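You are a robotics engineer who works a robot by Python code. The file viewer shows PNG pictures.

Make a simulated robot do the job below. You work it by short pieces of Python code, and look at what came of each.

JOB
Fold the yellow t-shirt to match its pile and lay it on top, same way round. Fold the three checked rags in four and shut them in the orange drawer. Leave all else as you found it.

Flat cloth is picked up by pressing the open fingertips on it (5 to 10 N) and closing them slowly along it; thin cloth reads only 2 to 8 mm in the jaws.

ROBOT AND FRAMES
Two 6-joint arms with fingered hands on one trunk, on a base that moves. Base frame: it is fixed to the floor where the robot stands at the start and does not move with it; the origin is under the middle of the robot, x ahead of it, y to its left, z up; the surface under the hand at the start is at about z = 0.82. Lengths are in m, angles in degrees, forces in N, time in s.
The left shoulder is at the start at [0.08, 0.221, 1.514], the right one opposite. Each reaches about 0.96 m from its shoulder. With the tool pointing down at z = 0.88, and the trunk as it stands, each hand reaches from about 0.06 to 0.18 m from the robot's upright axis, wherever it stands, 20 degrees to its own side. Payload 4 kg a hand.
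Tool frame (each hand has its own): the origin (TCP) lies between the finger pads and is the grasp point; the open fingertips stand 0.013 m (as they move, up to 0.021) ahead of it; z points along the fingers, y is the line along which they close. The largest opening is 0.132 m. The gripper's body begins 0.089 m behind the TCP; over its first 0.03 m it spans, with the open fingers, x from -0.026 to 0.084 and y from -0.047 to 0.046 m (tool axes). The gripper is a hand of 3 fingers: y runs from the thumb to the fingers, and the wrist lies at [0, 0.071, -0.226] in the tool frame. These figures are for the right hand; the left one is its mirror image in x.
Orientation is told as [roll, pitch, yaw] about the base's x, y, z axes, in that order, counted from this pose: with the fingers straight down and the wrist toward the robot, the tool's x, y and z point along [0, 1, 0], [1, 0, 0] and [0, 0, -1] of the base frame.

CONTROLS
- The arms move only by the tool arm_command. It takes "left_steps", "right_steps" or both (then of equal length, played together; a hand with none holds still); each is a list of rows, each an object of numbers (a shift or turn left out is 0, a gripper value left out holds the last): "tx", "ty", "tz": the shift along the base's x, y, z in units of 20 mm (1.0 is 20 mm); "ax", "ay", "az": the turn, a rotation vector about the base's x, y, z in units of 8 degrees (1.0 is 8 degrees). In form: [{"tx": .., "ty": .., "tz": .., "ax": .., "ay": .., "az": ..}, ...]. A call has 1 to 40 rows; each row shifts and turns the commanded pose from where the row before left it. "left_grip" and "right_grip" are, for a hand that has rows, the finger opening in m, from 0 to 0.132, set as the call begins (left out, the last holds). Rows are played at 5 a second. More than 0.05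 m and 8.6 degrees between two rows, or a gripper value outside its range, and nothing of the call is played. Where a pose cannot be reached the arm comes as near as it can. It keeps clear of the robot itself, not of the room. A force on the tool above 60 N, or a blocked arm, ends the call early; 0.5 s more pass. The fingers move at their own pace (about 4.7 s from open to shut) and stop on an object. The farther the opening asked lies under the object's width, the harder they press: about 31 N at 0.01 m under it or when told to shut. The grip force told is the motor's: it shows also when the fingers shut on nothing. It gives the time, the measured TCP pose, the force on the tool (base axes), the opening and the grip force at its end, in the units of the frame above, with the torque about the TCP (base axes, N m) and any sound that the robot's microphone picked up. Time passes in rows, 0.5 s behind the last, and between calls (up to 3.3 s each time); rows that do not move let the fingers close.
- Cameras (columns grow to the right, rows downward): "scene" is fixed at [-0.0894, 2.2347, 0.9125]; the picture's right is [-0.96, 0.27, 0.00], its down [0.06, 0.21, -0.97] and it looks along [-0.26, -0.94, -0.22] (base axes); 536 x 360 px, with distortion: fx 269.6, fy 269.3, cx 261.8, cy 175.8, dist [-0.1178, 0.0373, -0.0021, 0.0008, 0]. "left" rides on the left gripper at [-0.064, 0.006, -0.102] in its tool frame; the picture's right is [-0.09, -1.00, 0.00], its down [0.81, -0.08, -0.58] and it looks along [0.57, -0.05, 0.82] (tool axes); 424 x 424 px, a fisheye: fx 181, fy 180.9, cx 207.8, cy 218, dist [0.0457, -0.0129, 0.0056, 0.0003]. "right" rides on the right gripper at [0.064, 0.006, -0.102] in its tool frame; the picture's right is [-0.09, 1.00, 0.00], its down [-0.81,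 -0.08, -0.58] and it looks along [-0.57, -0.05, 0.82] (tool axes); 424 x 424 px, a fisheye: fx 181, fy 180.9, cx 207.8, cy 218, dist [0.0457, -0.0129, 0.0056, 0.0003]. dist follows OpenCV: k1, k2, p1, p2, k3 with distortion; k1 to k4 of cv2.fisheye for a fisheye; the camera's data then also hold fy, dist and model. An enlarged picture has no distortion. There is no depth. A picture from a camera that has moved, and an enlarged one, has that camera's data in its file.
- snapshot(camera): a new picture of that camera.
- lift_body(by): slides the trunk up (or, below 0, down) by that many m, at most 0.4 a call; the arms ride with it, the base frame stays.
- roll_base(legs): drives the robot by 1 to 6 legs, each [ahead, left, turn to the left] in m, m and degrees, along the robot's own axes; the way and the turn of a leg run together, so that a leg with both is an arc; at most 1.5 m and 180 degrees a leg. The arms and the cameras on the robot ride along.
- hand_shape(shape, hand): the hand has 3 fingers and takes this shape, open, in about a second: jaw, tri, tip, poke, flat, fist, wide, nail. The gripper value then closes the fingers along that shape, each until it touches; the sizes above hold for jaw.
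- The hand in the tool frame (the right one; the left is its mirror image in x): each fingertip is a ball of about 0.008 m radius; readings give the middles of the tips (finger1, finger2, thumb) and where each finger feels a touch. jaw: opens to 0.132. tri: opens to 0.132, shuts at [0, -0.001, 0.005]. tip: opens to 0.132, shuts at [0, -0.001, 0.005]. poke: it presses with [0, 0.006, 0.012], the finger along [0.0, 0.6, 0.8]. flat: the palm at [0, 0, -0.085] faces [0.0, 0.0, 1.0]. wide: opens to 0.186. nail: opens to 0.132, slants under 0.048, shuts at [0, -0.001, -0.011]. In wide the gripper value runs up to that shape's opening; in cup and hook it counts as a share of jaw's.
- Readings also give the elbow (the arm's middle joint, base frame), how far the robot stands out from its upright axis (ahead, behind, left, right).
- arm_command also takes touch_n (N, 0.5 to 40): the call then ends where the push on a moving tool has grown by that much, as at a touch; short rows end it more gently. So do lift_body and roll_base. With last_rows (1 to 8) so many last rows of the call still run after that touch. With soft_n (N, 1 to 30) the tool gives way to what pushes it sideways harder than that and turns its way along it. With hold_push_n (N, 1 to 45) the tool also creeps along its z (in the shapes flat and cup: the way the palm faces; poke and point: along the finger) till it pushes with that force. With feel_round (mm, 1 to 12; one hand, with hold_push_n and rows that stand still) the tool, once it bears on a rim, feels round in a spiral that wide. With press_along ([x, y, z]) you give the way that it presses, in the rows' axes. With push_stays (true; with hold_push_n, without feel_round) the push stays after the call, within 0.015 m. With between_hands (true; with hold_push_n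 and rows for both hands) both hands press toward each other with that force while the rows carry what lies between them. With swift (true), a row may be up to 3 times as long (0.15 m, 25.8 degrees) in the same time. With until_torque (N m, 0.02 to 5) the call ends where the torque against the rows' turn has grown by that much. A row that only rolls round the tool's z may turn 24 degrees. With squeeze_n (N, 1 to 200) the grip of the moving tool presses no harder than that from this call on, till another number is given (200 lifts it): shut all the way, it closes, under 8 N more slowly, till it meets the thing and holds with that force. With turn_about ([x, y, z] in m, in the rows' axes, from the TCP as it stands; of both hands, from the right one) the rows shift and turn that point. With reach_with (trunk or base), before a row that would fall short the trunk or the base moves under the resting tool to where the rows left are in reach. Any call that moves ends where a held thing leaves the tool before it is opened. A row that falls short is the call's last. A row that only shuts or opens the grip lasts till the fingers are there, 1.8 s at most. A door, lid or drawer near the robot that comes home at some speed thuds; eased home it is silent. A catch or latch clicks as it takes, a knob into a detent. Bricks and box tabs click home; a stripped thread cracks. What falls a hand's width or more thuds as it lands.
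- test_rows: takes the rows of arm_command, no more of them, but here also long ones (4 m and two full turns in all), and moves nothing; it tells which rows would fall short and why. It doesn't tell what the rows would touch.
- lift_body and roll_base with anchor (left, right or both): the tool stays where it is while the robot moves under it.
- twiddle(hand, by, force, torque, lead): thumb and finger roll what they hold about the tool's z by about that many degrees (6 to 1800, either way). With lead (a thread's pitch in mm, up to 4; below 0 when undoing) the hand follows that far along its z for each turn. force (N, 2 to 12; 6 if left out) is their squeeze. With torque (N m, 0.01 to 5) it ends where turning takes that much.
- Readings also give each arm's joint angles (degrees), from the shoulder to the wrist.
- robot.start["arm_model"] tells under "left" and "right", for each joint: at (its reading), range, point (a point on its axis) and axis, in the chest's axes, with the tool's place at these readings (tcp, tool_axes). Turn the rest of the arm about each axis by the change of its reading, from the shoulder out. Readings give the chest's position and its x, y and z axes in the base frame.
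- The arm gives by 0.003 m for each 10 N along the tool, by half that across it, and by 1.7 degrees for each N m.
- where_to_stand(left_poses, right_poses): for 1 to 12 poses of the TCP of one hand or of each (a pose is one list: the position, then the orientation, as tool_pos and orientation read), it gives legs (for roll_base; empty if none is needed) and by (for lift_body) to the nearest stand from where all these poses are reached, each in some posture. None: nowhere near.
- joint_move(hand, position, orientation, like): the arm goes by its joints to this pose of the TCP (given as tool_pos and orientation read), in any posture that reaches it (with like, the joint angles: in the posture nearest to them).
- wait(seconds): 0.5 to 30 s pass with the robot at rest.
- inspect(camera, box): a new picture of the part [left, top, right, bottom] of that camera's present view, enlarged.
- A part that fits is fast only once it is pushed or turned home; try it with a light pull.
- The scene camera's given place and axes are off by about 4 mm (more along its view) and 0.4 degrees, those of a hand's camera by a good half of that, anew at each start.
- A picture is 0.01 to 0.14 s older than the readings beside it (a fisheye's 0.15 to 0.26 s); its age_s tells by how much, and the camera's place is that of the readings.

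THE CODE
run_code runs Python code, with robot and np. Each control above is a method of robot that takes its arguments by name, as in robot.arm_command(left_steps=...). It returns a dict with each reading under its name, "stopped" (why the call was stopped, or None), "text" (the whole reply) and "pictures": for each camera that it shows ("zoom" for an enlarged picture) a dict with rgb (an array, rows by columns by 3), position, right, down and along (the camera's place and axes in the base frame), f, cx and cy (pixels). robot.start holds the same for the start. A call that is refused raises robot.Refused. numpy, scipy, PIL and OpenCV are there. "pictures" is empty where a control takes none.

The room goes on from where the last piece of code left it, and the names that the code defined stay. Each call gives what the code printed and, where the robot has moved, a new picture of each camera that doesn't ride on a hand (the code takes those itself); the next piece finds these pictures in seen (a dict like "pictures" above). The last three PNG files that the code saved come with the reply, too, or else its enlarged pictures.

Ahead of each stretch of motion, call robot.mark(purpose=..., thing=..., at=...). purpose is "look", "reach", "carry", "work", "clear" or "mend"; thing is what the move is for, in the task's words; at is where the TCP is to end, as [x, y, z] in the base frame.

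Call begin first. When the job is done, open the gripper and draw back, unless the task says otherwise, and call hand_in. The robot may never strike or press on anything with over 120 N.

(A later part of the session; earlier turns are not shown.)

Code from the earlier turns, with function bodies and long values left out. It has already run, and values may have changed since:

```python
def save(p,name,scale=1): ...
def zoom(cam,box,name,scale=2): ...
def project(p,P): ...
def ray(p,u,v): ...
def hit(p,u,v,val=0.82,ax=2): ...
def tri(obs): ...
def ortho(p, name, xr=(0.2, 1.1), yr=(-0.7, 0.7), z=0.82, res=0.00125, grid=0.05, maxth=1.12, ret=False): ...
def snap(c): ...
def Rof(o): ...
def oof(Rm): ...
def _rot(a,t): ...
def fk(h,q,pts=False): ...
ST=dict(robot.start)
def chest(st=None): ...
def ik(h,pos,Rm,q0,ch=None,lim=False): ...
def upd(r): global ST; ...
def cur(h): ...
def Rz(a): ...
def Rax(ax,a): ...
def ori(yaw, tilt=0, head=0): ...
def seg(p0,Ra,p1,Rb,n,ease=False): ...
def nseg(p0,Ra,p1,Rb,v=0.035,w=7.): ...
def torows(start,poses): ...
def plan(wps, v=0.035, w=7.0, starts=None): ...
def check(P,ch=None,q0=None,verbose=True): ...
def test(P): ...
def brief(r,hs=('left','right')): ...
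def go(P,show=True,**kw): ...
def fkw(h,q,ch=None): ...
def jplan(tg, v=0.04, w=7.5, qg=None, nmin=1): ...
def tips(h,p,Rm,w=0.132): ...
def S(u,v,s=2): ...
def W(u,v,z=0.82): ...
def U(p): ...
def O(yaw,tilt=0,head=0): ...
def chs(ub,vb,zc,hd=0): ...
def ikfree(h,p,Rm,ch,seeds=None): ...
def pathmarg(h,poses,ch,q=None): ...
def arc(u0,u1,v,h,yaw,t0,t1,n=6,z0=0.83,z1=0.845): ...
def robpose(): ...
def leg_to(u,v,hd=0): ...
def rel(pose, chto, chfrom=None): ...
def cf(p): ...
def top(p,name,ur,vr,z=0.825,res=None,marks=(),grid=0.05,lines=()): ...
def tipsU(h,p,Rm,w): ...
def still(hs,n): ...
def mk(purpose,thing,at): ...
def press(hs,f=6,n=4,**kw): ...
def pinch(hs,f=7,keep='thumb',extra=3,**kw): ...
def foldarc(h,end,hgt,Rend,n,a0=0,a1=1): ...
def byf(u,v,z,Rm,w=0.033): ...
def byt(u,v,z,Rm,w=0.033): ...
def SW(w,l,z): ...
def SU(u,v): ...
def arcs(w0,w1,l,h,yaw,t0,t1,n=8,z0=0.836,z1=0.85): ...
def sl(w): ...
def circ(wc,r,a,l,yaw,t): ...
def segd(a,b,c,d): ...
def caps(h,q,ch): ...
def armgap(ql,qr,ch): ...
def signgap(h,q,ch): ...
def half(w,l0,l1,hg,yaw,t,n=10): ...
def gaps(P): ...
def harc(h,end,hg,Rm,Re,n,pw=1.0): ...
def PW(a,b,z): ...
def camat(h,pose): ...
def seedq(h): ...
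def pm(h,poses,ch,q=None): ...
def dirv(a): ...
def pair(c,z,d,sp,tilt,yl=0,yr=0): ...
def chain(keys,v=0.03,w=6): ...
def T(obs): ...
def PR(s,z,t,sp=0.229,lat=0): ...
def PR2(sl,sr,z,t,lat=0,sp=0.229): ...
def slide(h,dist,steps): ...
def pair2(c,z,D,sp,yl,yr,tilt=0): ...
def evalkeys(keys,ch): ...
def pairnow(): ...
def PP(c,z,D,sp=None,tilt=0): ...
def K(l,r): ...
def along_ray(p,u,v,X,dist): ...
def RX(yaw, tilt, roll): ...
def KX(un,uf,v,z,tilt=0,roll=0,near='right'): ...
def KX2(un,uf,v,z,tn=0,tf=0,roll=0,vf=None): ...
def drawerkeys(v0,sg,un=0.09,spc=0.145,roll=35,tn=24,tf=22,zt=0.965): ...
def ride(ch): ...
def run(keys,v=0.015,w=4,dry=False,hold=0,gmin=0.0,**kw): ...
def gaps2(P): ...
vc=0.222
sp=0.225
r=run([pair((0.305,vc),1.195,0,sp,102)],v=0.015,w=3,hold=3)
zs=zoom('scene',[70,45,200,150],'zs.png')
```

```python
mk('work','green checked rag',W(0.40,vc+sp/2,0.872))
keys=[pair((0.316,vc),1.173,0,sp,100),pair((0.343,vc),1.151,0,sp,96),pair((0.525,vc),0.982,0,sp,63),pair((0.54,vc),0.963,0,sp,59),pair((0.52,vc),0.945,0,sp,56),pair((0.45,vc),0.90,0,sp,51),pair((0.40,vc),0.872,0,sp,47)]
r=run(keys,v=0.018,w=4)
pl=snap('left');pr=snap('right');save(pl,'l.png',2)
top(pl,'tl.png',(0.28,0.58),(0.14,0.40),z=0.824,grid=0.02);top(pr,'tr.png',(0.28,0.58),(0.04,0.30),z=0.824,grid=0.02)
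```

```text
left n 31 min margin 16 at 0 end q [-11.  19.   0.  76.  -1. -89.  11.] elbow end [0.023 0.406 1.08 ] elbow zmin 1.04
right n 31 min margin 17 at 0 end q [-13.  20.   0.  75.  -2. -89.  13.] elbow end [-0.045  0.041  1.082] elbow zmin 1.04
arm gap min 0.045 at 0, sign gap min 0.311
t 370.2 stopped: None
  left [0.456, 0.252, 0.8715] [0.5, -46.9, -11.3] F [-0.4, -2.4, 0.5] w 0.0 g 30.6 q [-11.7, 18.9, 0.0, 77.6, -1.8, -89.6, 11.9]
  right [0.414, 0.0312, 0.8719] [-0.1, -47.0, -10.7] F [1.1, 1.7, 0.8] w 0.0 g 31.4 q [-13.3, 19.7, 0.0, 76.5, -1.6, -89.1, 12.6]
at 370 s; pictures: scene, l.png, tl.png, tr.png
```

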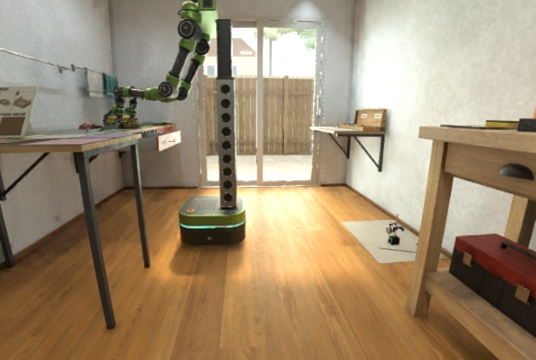

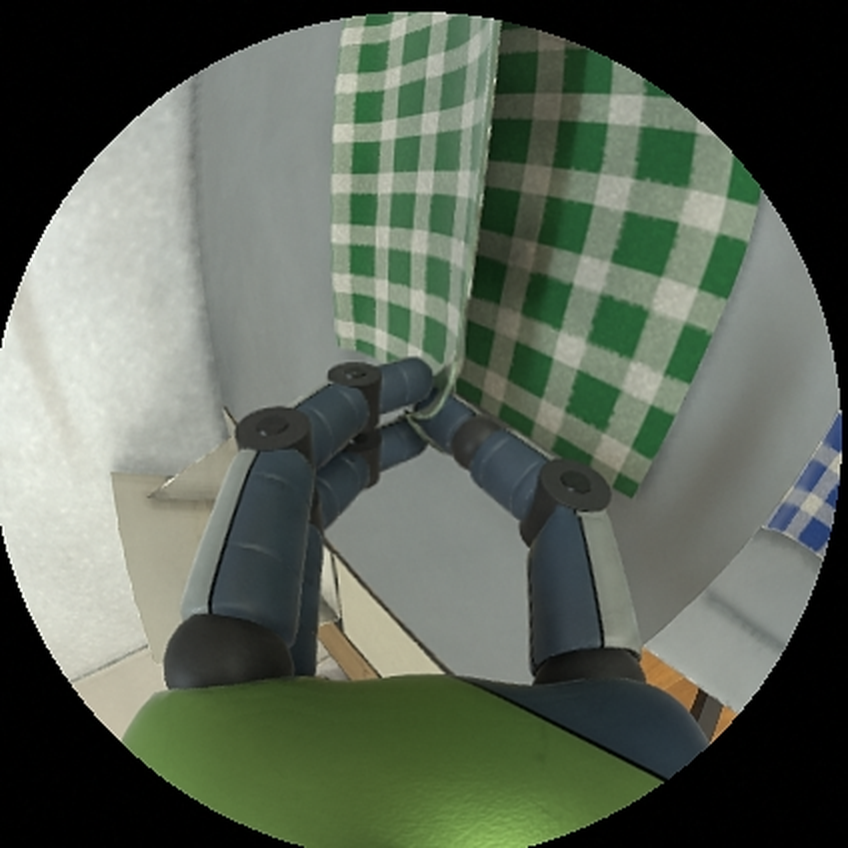

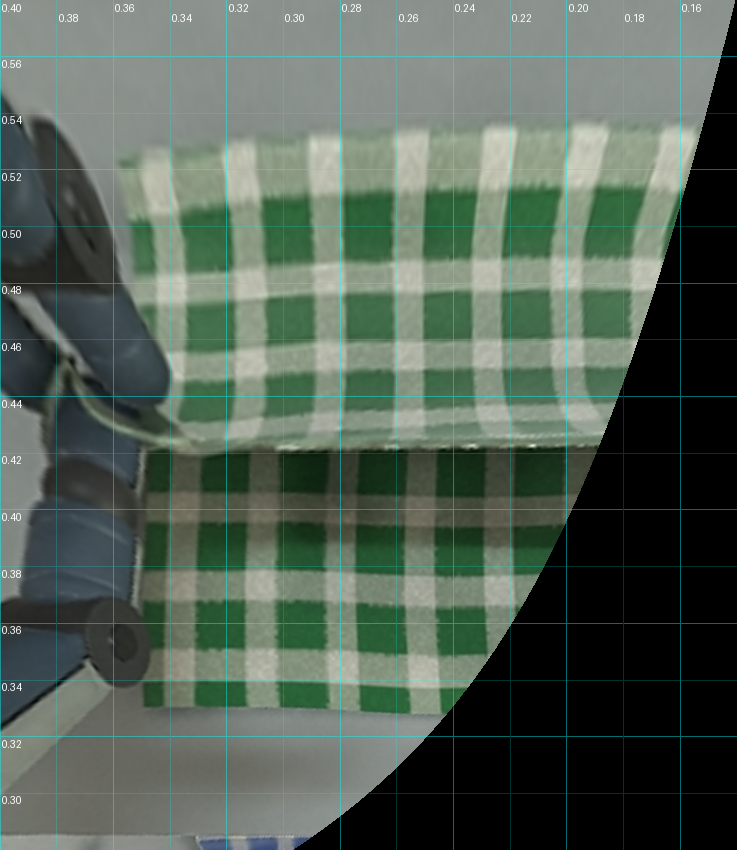

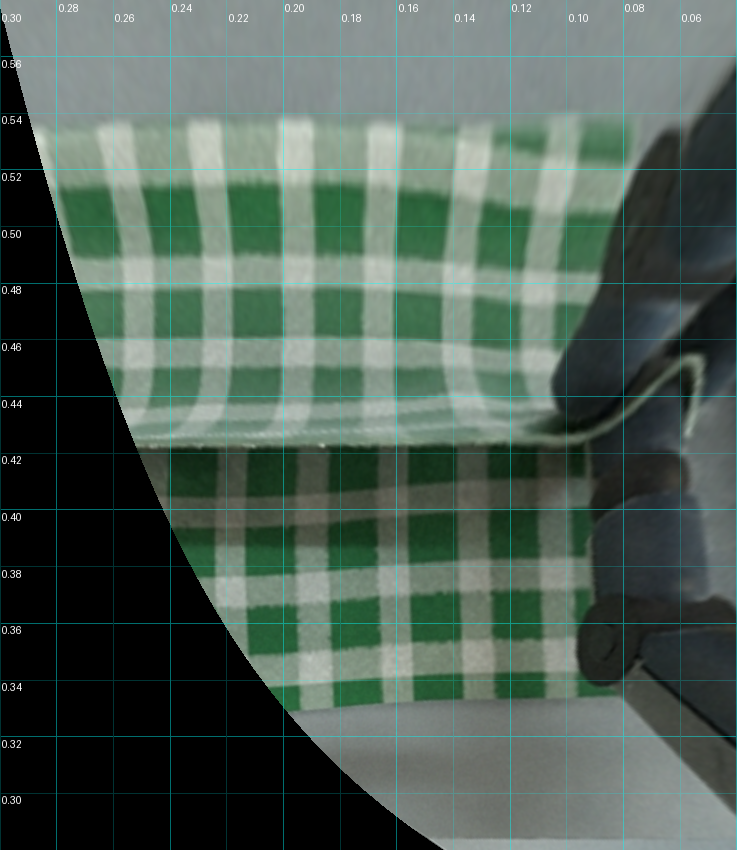

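```python
vc=0.219
mk('work','green checked rag',W(0.366,vc+sp/2,0.854))
r=run([pair((0.382,vc),0.860,0,sp,46),pair((0.366,vc),0.854,0,sp,45)],v=0.01,w=4)
pl=snap('left');pr=snap('right');save(pl,'l.png',2)
top(pl,'tl.png',(0.28,0.58),(0.14,0.40),z=0.824,grid=0.02);top(pr,'tr.png',(0.28,0.58),(0.04,0.30),z=0.824,grid=0.02)
```

```text
left n 5 min margin 24 at 3 end q [-12.  15.   0.  80.  -1. -91.  13.] elbow end [-0.001  0.414  1.069] elbow zmin 1.07
right n 5 min margin 24 at 4 end q [-14.  16.   0.  79.  -1. -90.  13.] elbow end [-0.072  0.04   1.07 ] elbow zmin 1.07
arm gap min 0.045 at 0, sign gap min 0.372
t 371.8 stopped: None
  left [0.4218, 0.2562, 0.8544] [-0.2, -45.2, -10.4] F [-0.6, -2.3, 0.6] w 0.0 g 30.7 q [-12.6, 14.5, 0.0, 81.6, -1.1, -90.8, 13.3]
  right [0.3791, 0.0356, 0.8535] [0.2, -45.1, -10.8] F [0.9, 1.9, 2.0] w 0.0 g 31.2 q [-13.7, 15.1, 0.0, 80.6, -1.0, -90.6, 13.0]
at 372 s; pictures: scene, l.png, tl.png, tr.png
```

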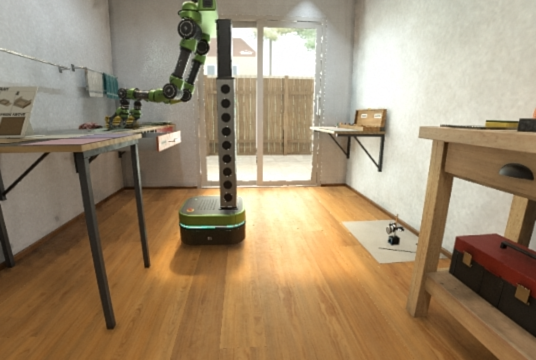

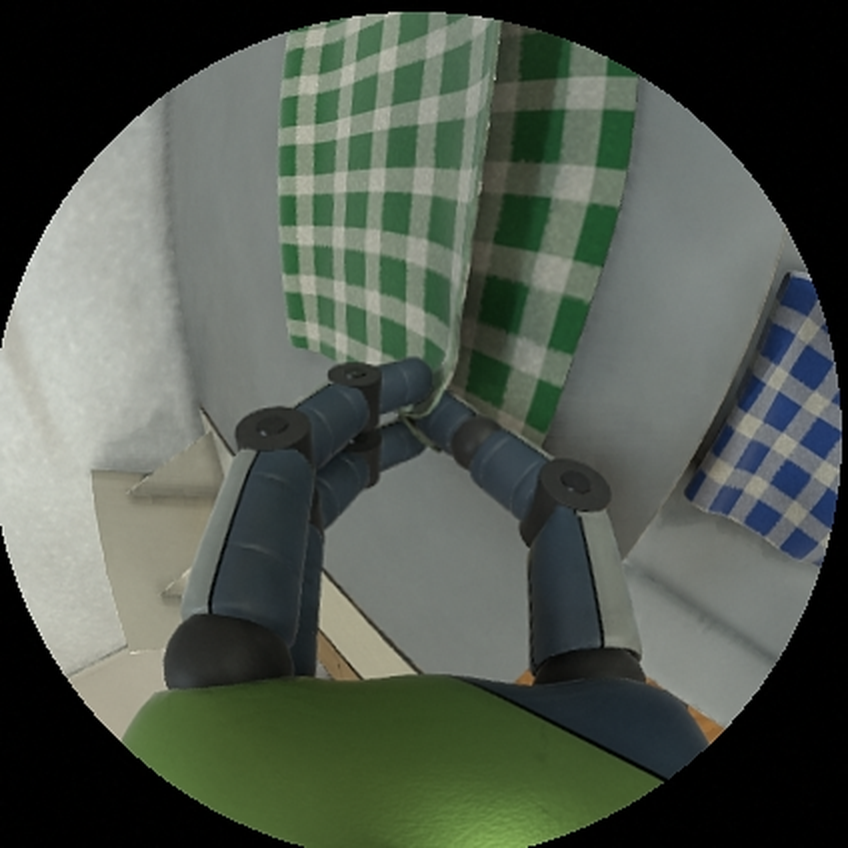

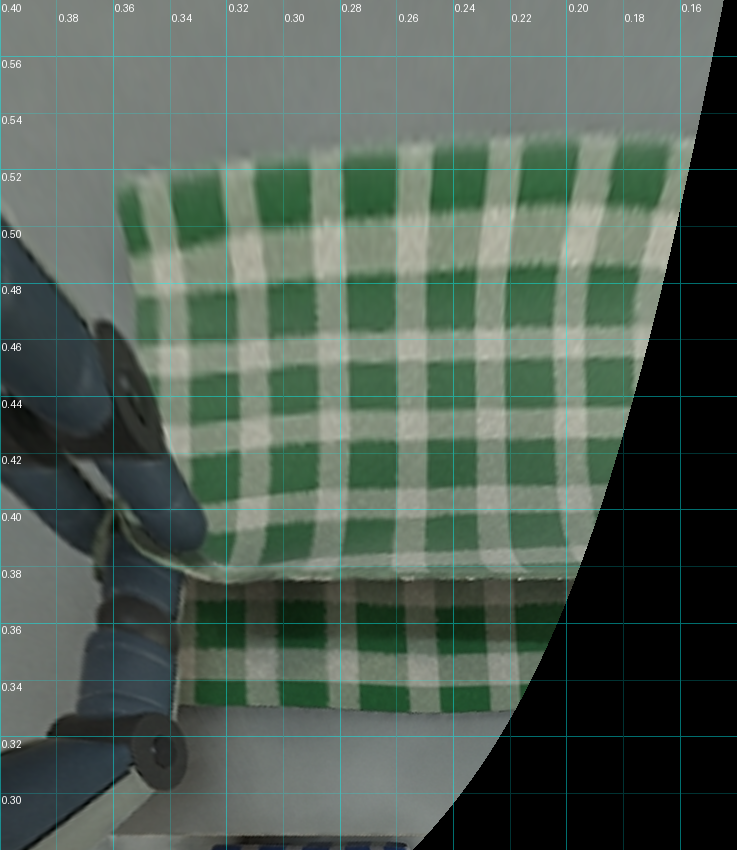

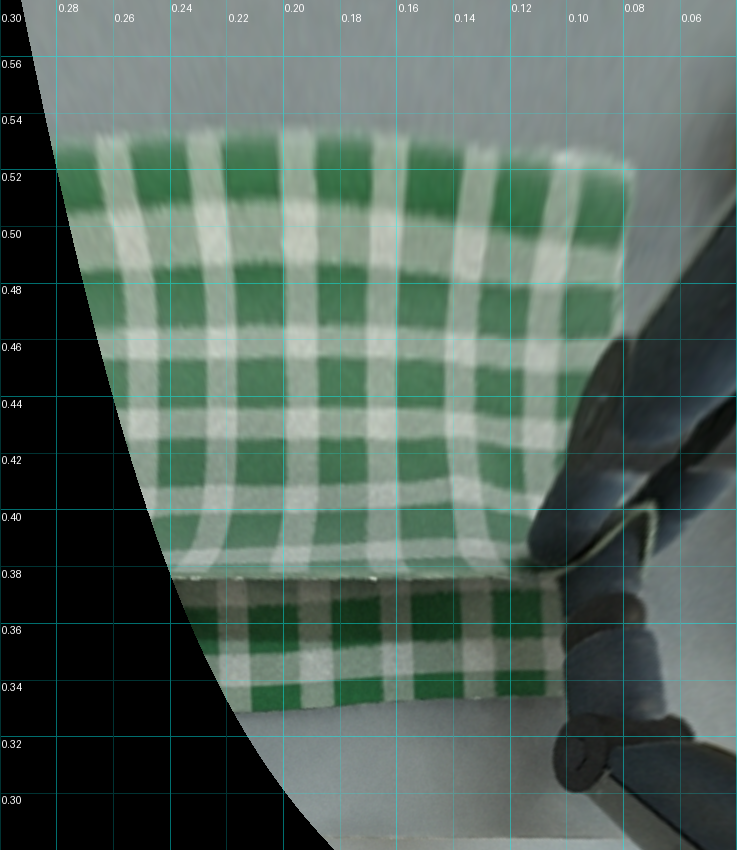

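```python
mk('clear','green checked rag',W(0.315,vc+sp/2,0.90))
r=upd(robot.arm_command(**still(['left','right'],5),left_grip=0.024,right_grip=0.024));brief(r)
r=run([pair((0.341,vc),0.864,0,sp,46),pair((0.315,vc),0.90,0,sp,44)],v=0.014,w=4)
pl=snap('left');pr=snap('right');save(pl,'l.png',2)
top(pl,'tl.png',(0.29,0.55),(0.13,0.39),z=0.824,grid=0.02);top(pr,'tr.png',(0.29,0.55),(0.05,0.31),z=0.824,grid=0.02)
```

```text
t 373.5 stopped: None
  left [0.4218, 0.2566, 0.8543] [-0.1, -45.1, -10.4] F [-0.2, -0.1, 0.5] w 0.0252 g 0.0 q [-12.6, 14.5, 0.0, 81.6, -1.2, -90.9, 13.3]
  right [0.3793, 0.0352, 0.8537] [0.2, -45.1, -10.8] F [0.2, -0.5, 2.2] w 0.0252 g 0.1 q [-13.6, 15.1, 0.0, 80.6, -1.0, -90.6, 13.0]
  | left_mean force: [-0.31, -0.71, 0.62]
  | right_mean force: [0.49, 0.07, 1.92]
left n 6 min margin 13 at 5 end q [ -14.    8.    0.   97.   -1. -102.   14.] elbow end [-0.04   0.429  1.056] elbow zmin 1.06
right n 6 min margin 13 at 5 end q [ -15.    9.    0.   96.   -1. -102.   15.] elbow end [-0.113  0.041  1.056] elbow zmin 1.06
arm gap min 0.045 at 1, sign gap min 0.399
t 375.2 stopped: None
  left [0.372, 0.2664, 0.9002] [0.0, -44.0, -11.0] F [-0.6, -0.2, 0.3] w 0.0252 g 0.1 q [-13.8, 8.0, 0.0, 98.1, -1.0, -102.0, 13.8]
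  right [0.3292, 0.0445, 0.8999] [-0.4, -43.9, -10.9] F [0.8, -0.6, 1.0] w 0.0252 g 0.1 q [-15.3, 8.8, 0.0, 97.1, -1.3, -102.0, 14.8]
at 375 s; pictures: scene, l.png, tl.png, tr.png
```

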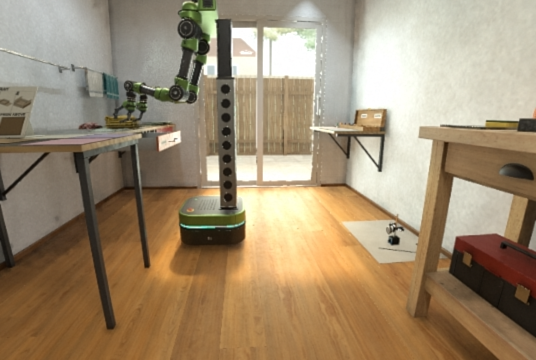

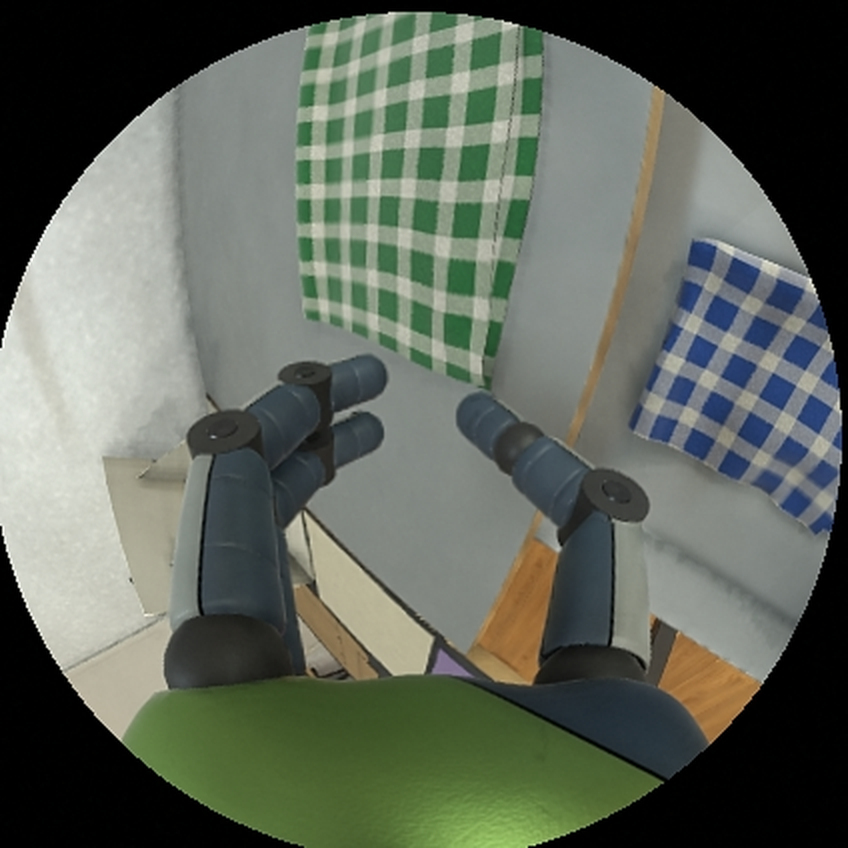

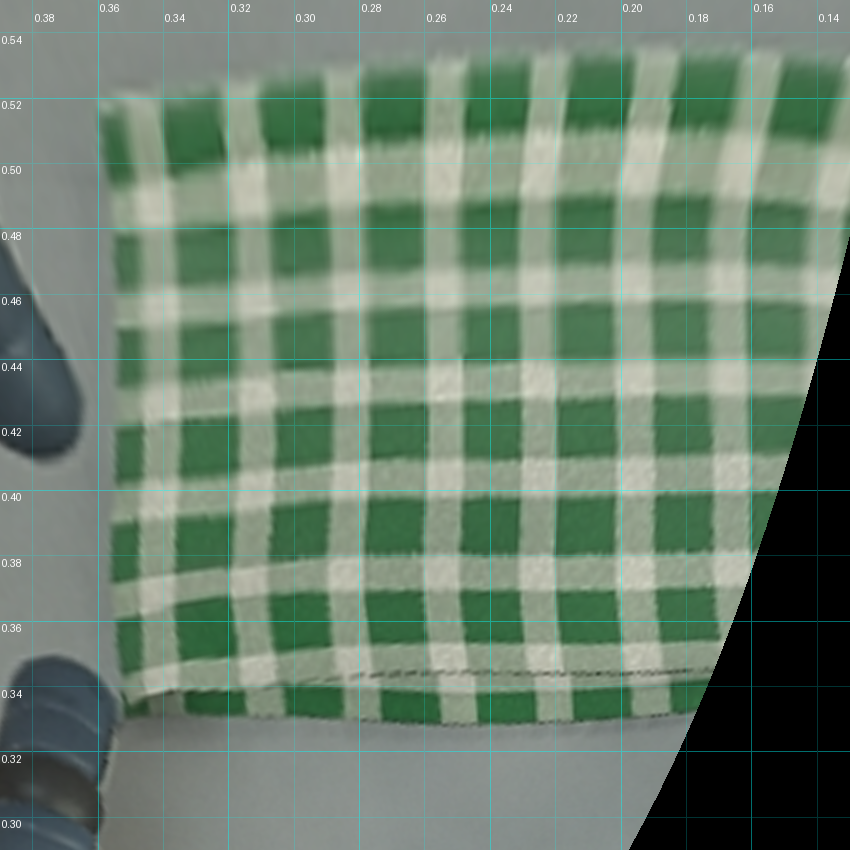

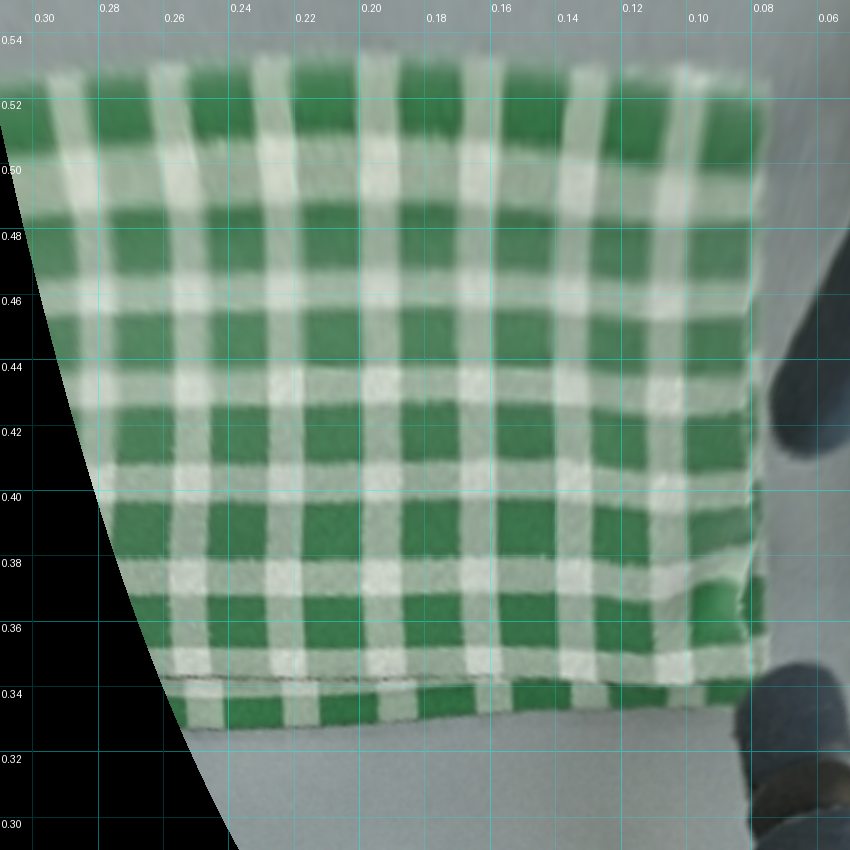

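```python
chP=chs(-0.16,0.15,1.42,5)
hov=KX2(0.349,0.503,0.216,0.885,5,1)
tg={h:rel(hov[h],chP) for h in hov}
print([U(tg[h][0]) for h in tg])
mk('reach','green checked rag',W(0.3505,0.216,0.86))
keys=[K(((0.27,0.34,0.91),O(48,30)),((0.375,0.14,0.91),O(-50,26))),tg]
r=run(keys,v=0.025,w=7.5,left_grip=0.055,right_grip=0.055)
if r:
    r=upd(robot.roll_base(legs=[leg_to(-0.16,0.15,5)]));brief(r)
    print(r['robot x, y, heading'],U(chest()[0]),[U(cur(h)[0]) for h in('left','right')])
    r=run([KX2(0.3505,0.502,0.216,0.856,5,0)],v=0.012,w=4)
    pl=snap('left');pr=snap('right');save(pl,'l.png',2);save(pr,'r.png',2)
    tg=KX2(0.3505,0.502,0.216,0.835,5,0)
    top(pl,'tl.png',(0.29,0.47),(0.06,0.37),z=0.823,grid=0.02,marks=tipsU('left',*tg['left'],0.055))
```

```text
[array([0.221, 0.235, 0.884]), array([0.374, 0.221, 0.884])]
left n 15 min margin 9 at 3 end q [-17.   9.   0.  96.  38. -91. 105.] elbow end [-0.038  0.422  1.057] elbow zmin 1.05
right n 15 min margin 11 at 1 end q [-16.  37.   0.  53.  38. -77. 106.] elbow end [0.045 0.053 1.144] elbow zmin 1.06
arm gap min 0.019 at 14, sign gap min 0.396
t 378.9 stopped: None
  left [0.2618, 0.1889, 0.8843] [-5.0, -0.1, 73.8] F [0.3, 0.0, -0.1] w 0.0546 g 0.0 q [-17.1, 8.9, 0.0, 96.6, 37.8, -90.6, 105.8]
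  right [0.4094, 0.1473, 0.8843] [0.8, -0.1, -106.5] F [-0.5, -0.4, -0.6] w 0.0551 g 0.0 q [-15.6, 36.0, 0.0, 55.7, 37.6, -77.4, 106.7]
t 381.2 stopped: None
  left [0.385, 0.1484, 0.8842] [-5.0, -0.1, 79.5] F [0.4, -0.4, -0.2] w 0.0546 g 0.1 q [-17.1, 8.8, 0.0, 96.6, 37.8, -90.5, 105.7]
  right [0.5358, 0.1218, 0.8845] [0.9, -0.1, -100.7] F [-0.4, 0.0, -0.4] w 0.0551 g 0.0 q [-15.7, 36.0, 0.0, 55.8, 37.5, -77.4, 106.8]
[-0.1243, 0.1762, -5.5] [-0.154  0.15   1.42 ] [array([0.35 , 0.219, 0.884]), array([0.503, 0.221, 0.884])]
left n 3 min margin 25 at 0 end q [-17.   9.   0.  91.  38. -87. 102.] elbow end [0.062 0.35  1.056] elbow zmin 1.06
right n 3 min margin 39 at 0 end q [-15.  38.   0.  47.  39. -73. 103.] elbow end [ 0.188 -0.009  1.148] elbow zmin 1.14
arm gap min 0.018 at 0, sign gap min 0.378
t 382.4 stopped: None
  left [0.3849, 0.1456, 0.8554] [-4.9, -0.1, 79.0] F [0.7, -0.6, 0.0] w 0.0546 g 0.2 q [-17.4, 8.5, 0.0, 92.2, 37.9, -87.0, 102.8]
  right [0.5341, 0.1173, 0.856] [0.3, -0.1, -100.7] F [0.0, 0.4, 0.0] w 0.0551 g 0.1 q [-15.2, 36.6, 0.0, 50.0, 38.6, -74.0, 103.4]
at 382 s; pictures: scene, l.png, r.png, tl.png
```

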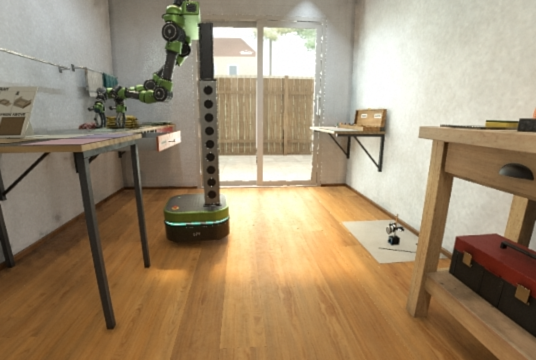

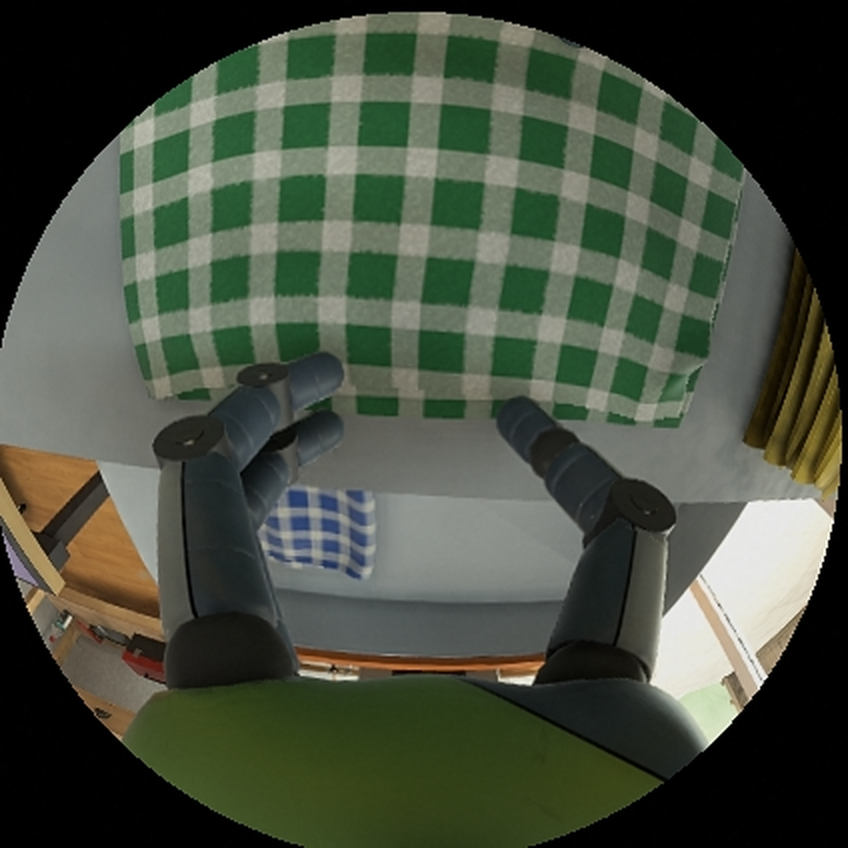

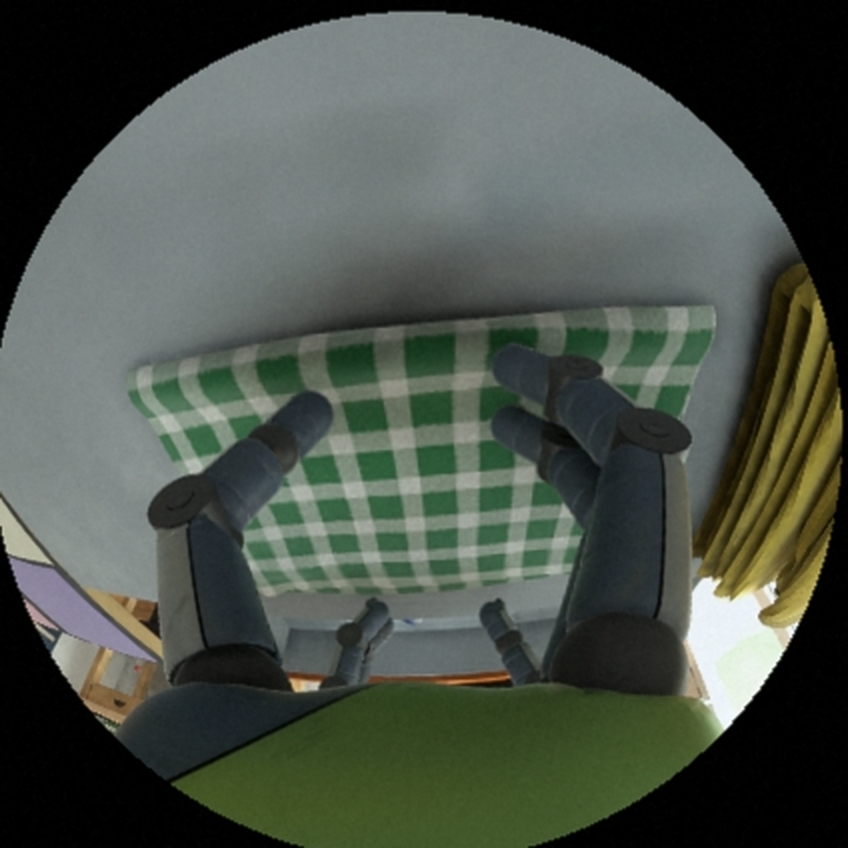

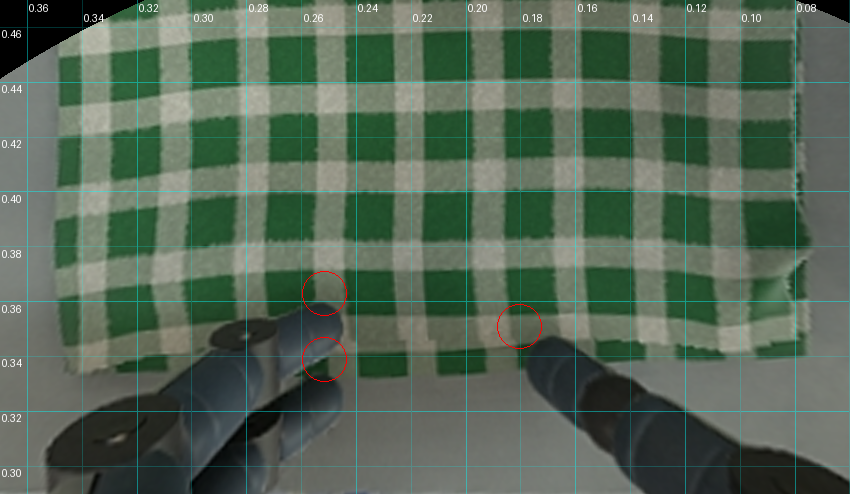

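```python
print([hit(cf(pr),*S(*x),0.83) for x in[(128,378),(715,308),(420,322)]])
mk('reach','green checked rag',W(0.352,0.214,0.835))
r=run([KX2(0.352,0.504,0.214,0.838,5,0,vf=0.215)],v=0.008,w=4)
r=press(['left','right'],7,5)
mk('work','green checked rag',W(0.352,0.19,0.835))
r=pinch(['left','right'],7,keep={'left':'thumb','right':'fingers'},extra=5)
pl=snap('left');pr=snap('right');save(pl,'l.png',2);save(pr,'r.png',2)
print([U(cur(h)[0]) for h in('left','right')])
```

```text
[array([0.522, 0.35 , 0.83 ]), array([0.531, 0.084, 0.83 ]), array([0.526, 0.212, 0.83 ])]
left n 3 min margin 28 at 0 end q [-17.   9.   0.  88.  38. -84. 101.] elbow end [0.063 0.349 1.057] elbow zmin 1.06
right n 3 min margin 39 at 2 end q [-15.  39.   0.  42.  40. -70. 100.] elbow end [ 0.195 -0.009  1.155] elbow zmin 1.15
arm gap min 0.019 at 0, sign gap min 0.381
t 383.4 stopped: None
  left [0.3867, 0.1436, 0.8389] [-4.9, -0.1, 79.0] F [0.5, -0.1, 0.3] w 0.0546 g 0.1 q [-17.5, 8.8, 0.0, 89.2, 38.0, -84.7, 101.1]
  right [0.5356, 0.1154, 0.8376] [-0.3, -0.1, -101.2] F [-0.3, -0.5, 1.1] w 0.0551 g 0.0 q [-14.9, 38.3, 0.0, 43.8, 39.6, -70.9, 101.1]
t 384.9 stopped: None
  left [0.3873, 0.143, 0.8359] [-5.0, 0.0, 79.0] F [-0.4, 0.8, 6.6] w 0.0546 g 0.1 q [-17.5, 9.0, 0.0, 88.2, 38.1, -84.1, 100.6]
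  right [0.536, 0.1159, 0.8351] [-0.1, -0.4, -101.3] F [-1.2, -0.3, 7.2] w 0.0554 g 0.0 q [-15.1, 39.1, 0.0, 41.9, 39.5, -69.8, 100.5]
  | left_mean force: [-0.16, 0.53, 5.17]
  | right_mean force: [-0.56, -0.4, 4.1]
t 388.6 stopped: None
  left [0.3829, 0.1182, 0.8349] [-5.4, 0.2, 79.1] F [3.0, -1.1, 3.1] w 0.0005 g 30.6 q [-20.6, 9.7, 0.0, 87.2, 37.6, -81.5, 102.6]
  right [0.5309, 0.0921, 0.8351] [-0.2, 0.1, -101.2] F [-1.7, 1.1, 5.6] w 0.0026 g 31.0 q [-12.7, 36.5, 0.0, 46.4, 39.8, -72.9, 99.7]
  | left_mean force: [1.98, 0.3, 6.34]
  | right_mean force: [-1.46, -0.23, 7.08]
[array([0.354, 0.188, 0.835]), array([0.504, 0.191, 0.835])]
at 389 s; pictures: scene, l.png, r.png
```

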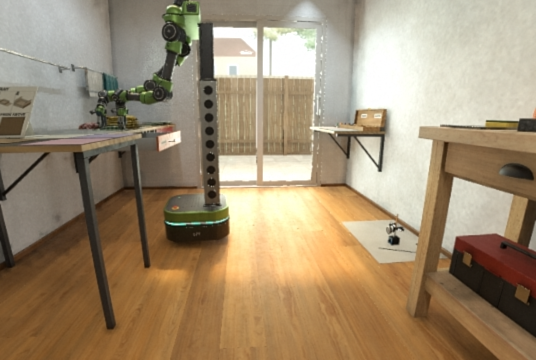

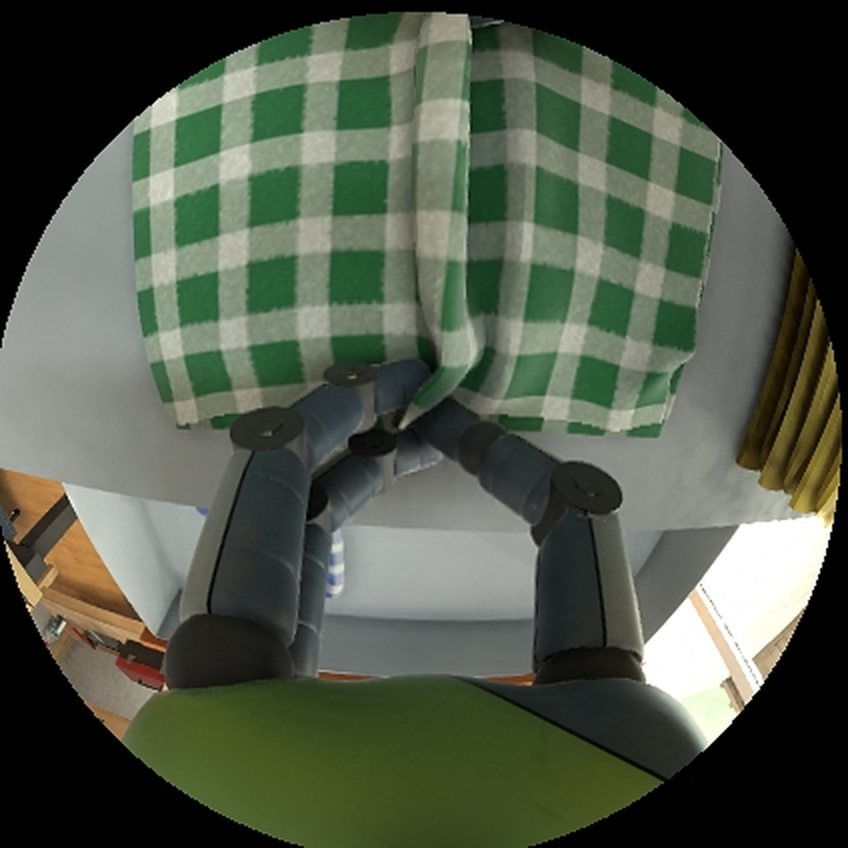

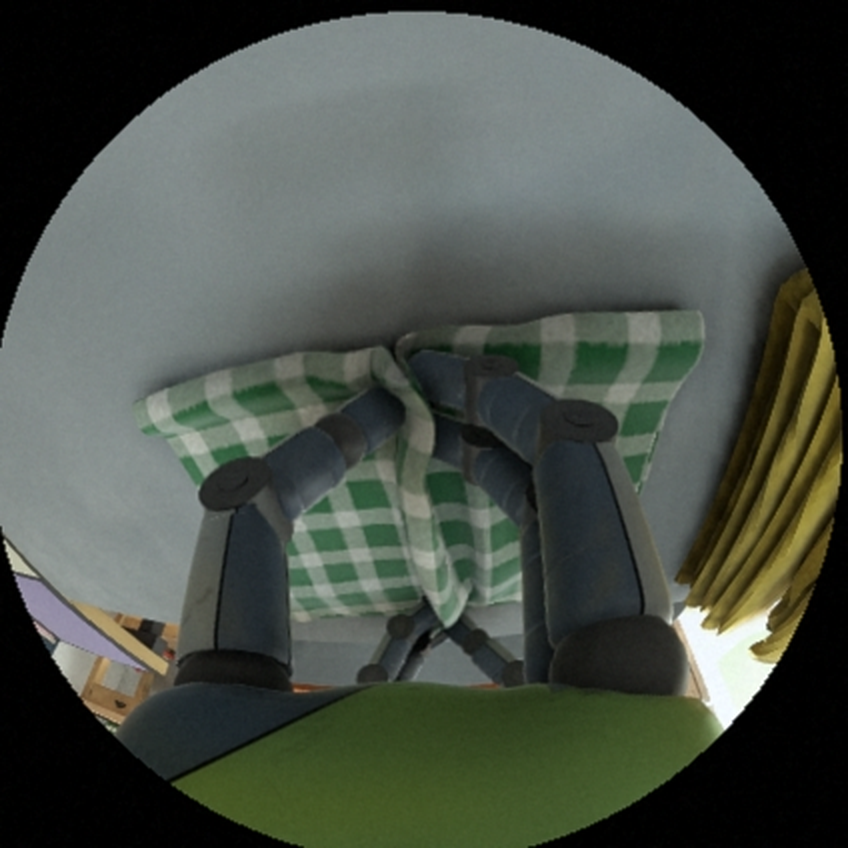

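```python
zl=zoom('left',[170,150,290,240],'zl.png')
zr_=zoom('right',[165,250,275,335],'zr_.png')
top(pl,'tl.png',(0.29,0.47),(0.06,0.32),z=0.823,grid=0.02)
```

```text
at 389 s; pictures: zl.png, zr_.png, tl.png
```

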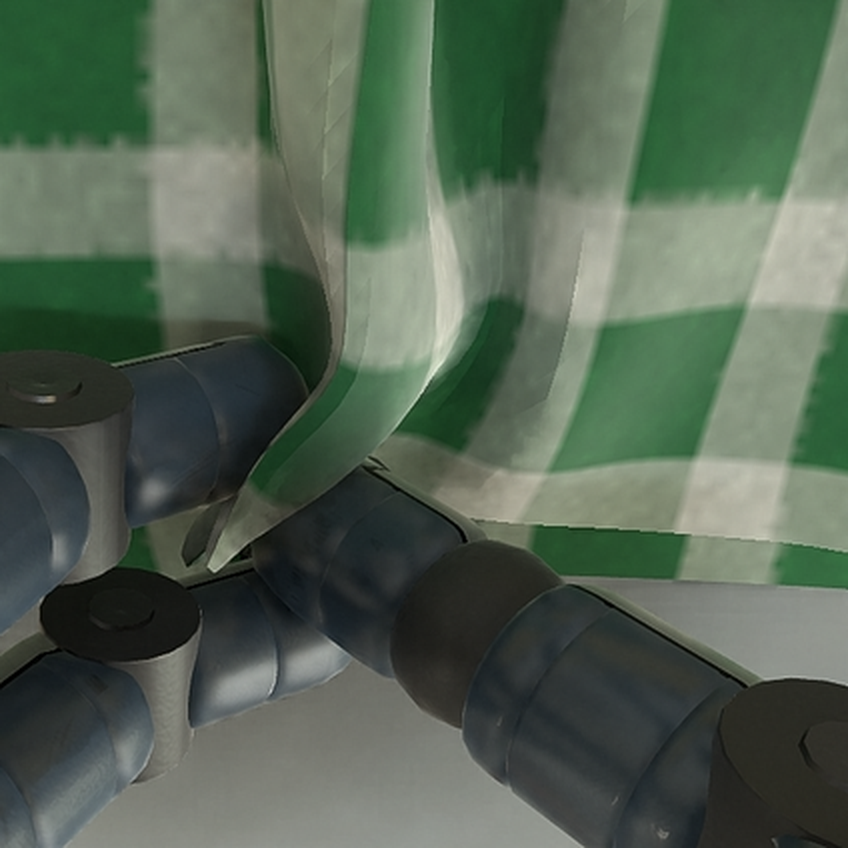

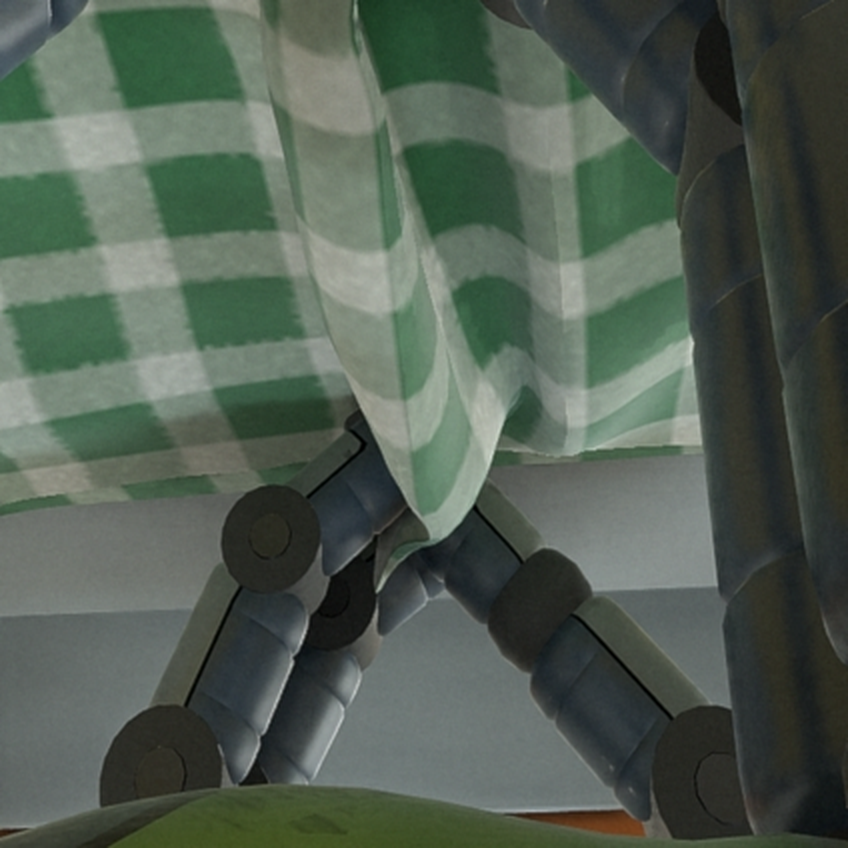

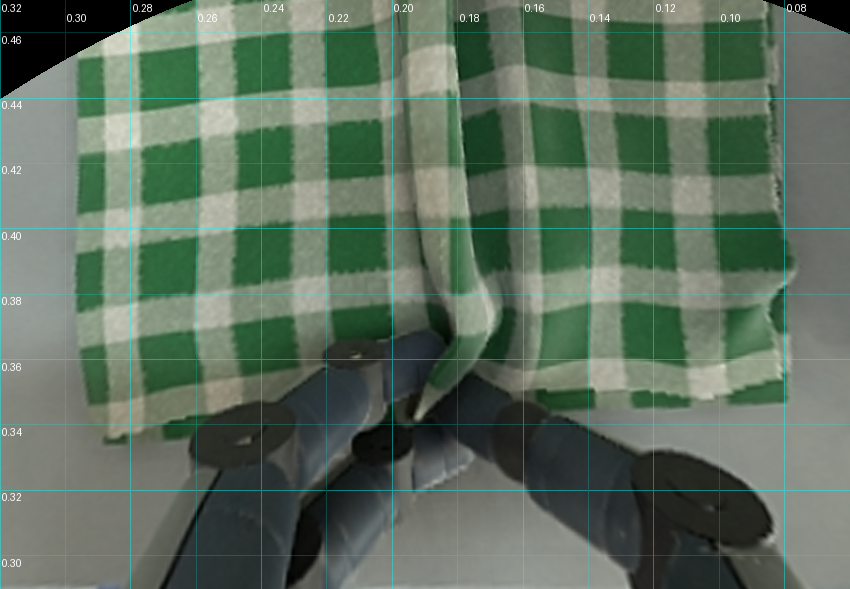

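```python
zl2=zoom('left',[185,195,235,245],'zl2.png')
zr2_=zoom('right',[205,295,240,330],'zr2_.png')
c=project(snap('scene'),cur('left')[0])[0];print(c)
zs=zoom('scene',[int(c[0])-22,int(c[1])-12,int(c[0])+12,int(c[1])+8],'zs.png')
print(ST['left_fingertips'],ST['right_fingertips'],ST.get('left_touch'))
```

```text
[121.383 127.178]
[[-0.0119, 0.0051, 0.0044], [0.0121, -0.0032, 0.0018], [-0.0005, -0.0056, 0.0005]] [[0.0124, 0.0068, 0.0042], [-0.0122, 0.0069, 0.0045], [0.001, -0.0097, 0.0025]] [None, [0.0161, 0.006, 0.0146], None]
at 389 s; pictures: zl2.png, zr2_.png, zs.png
```

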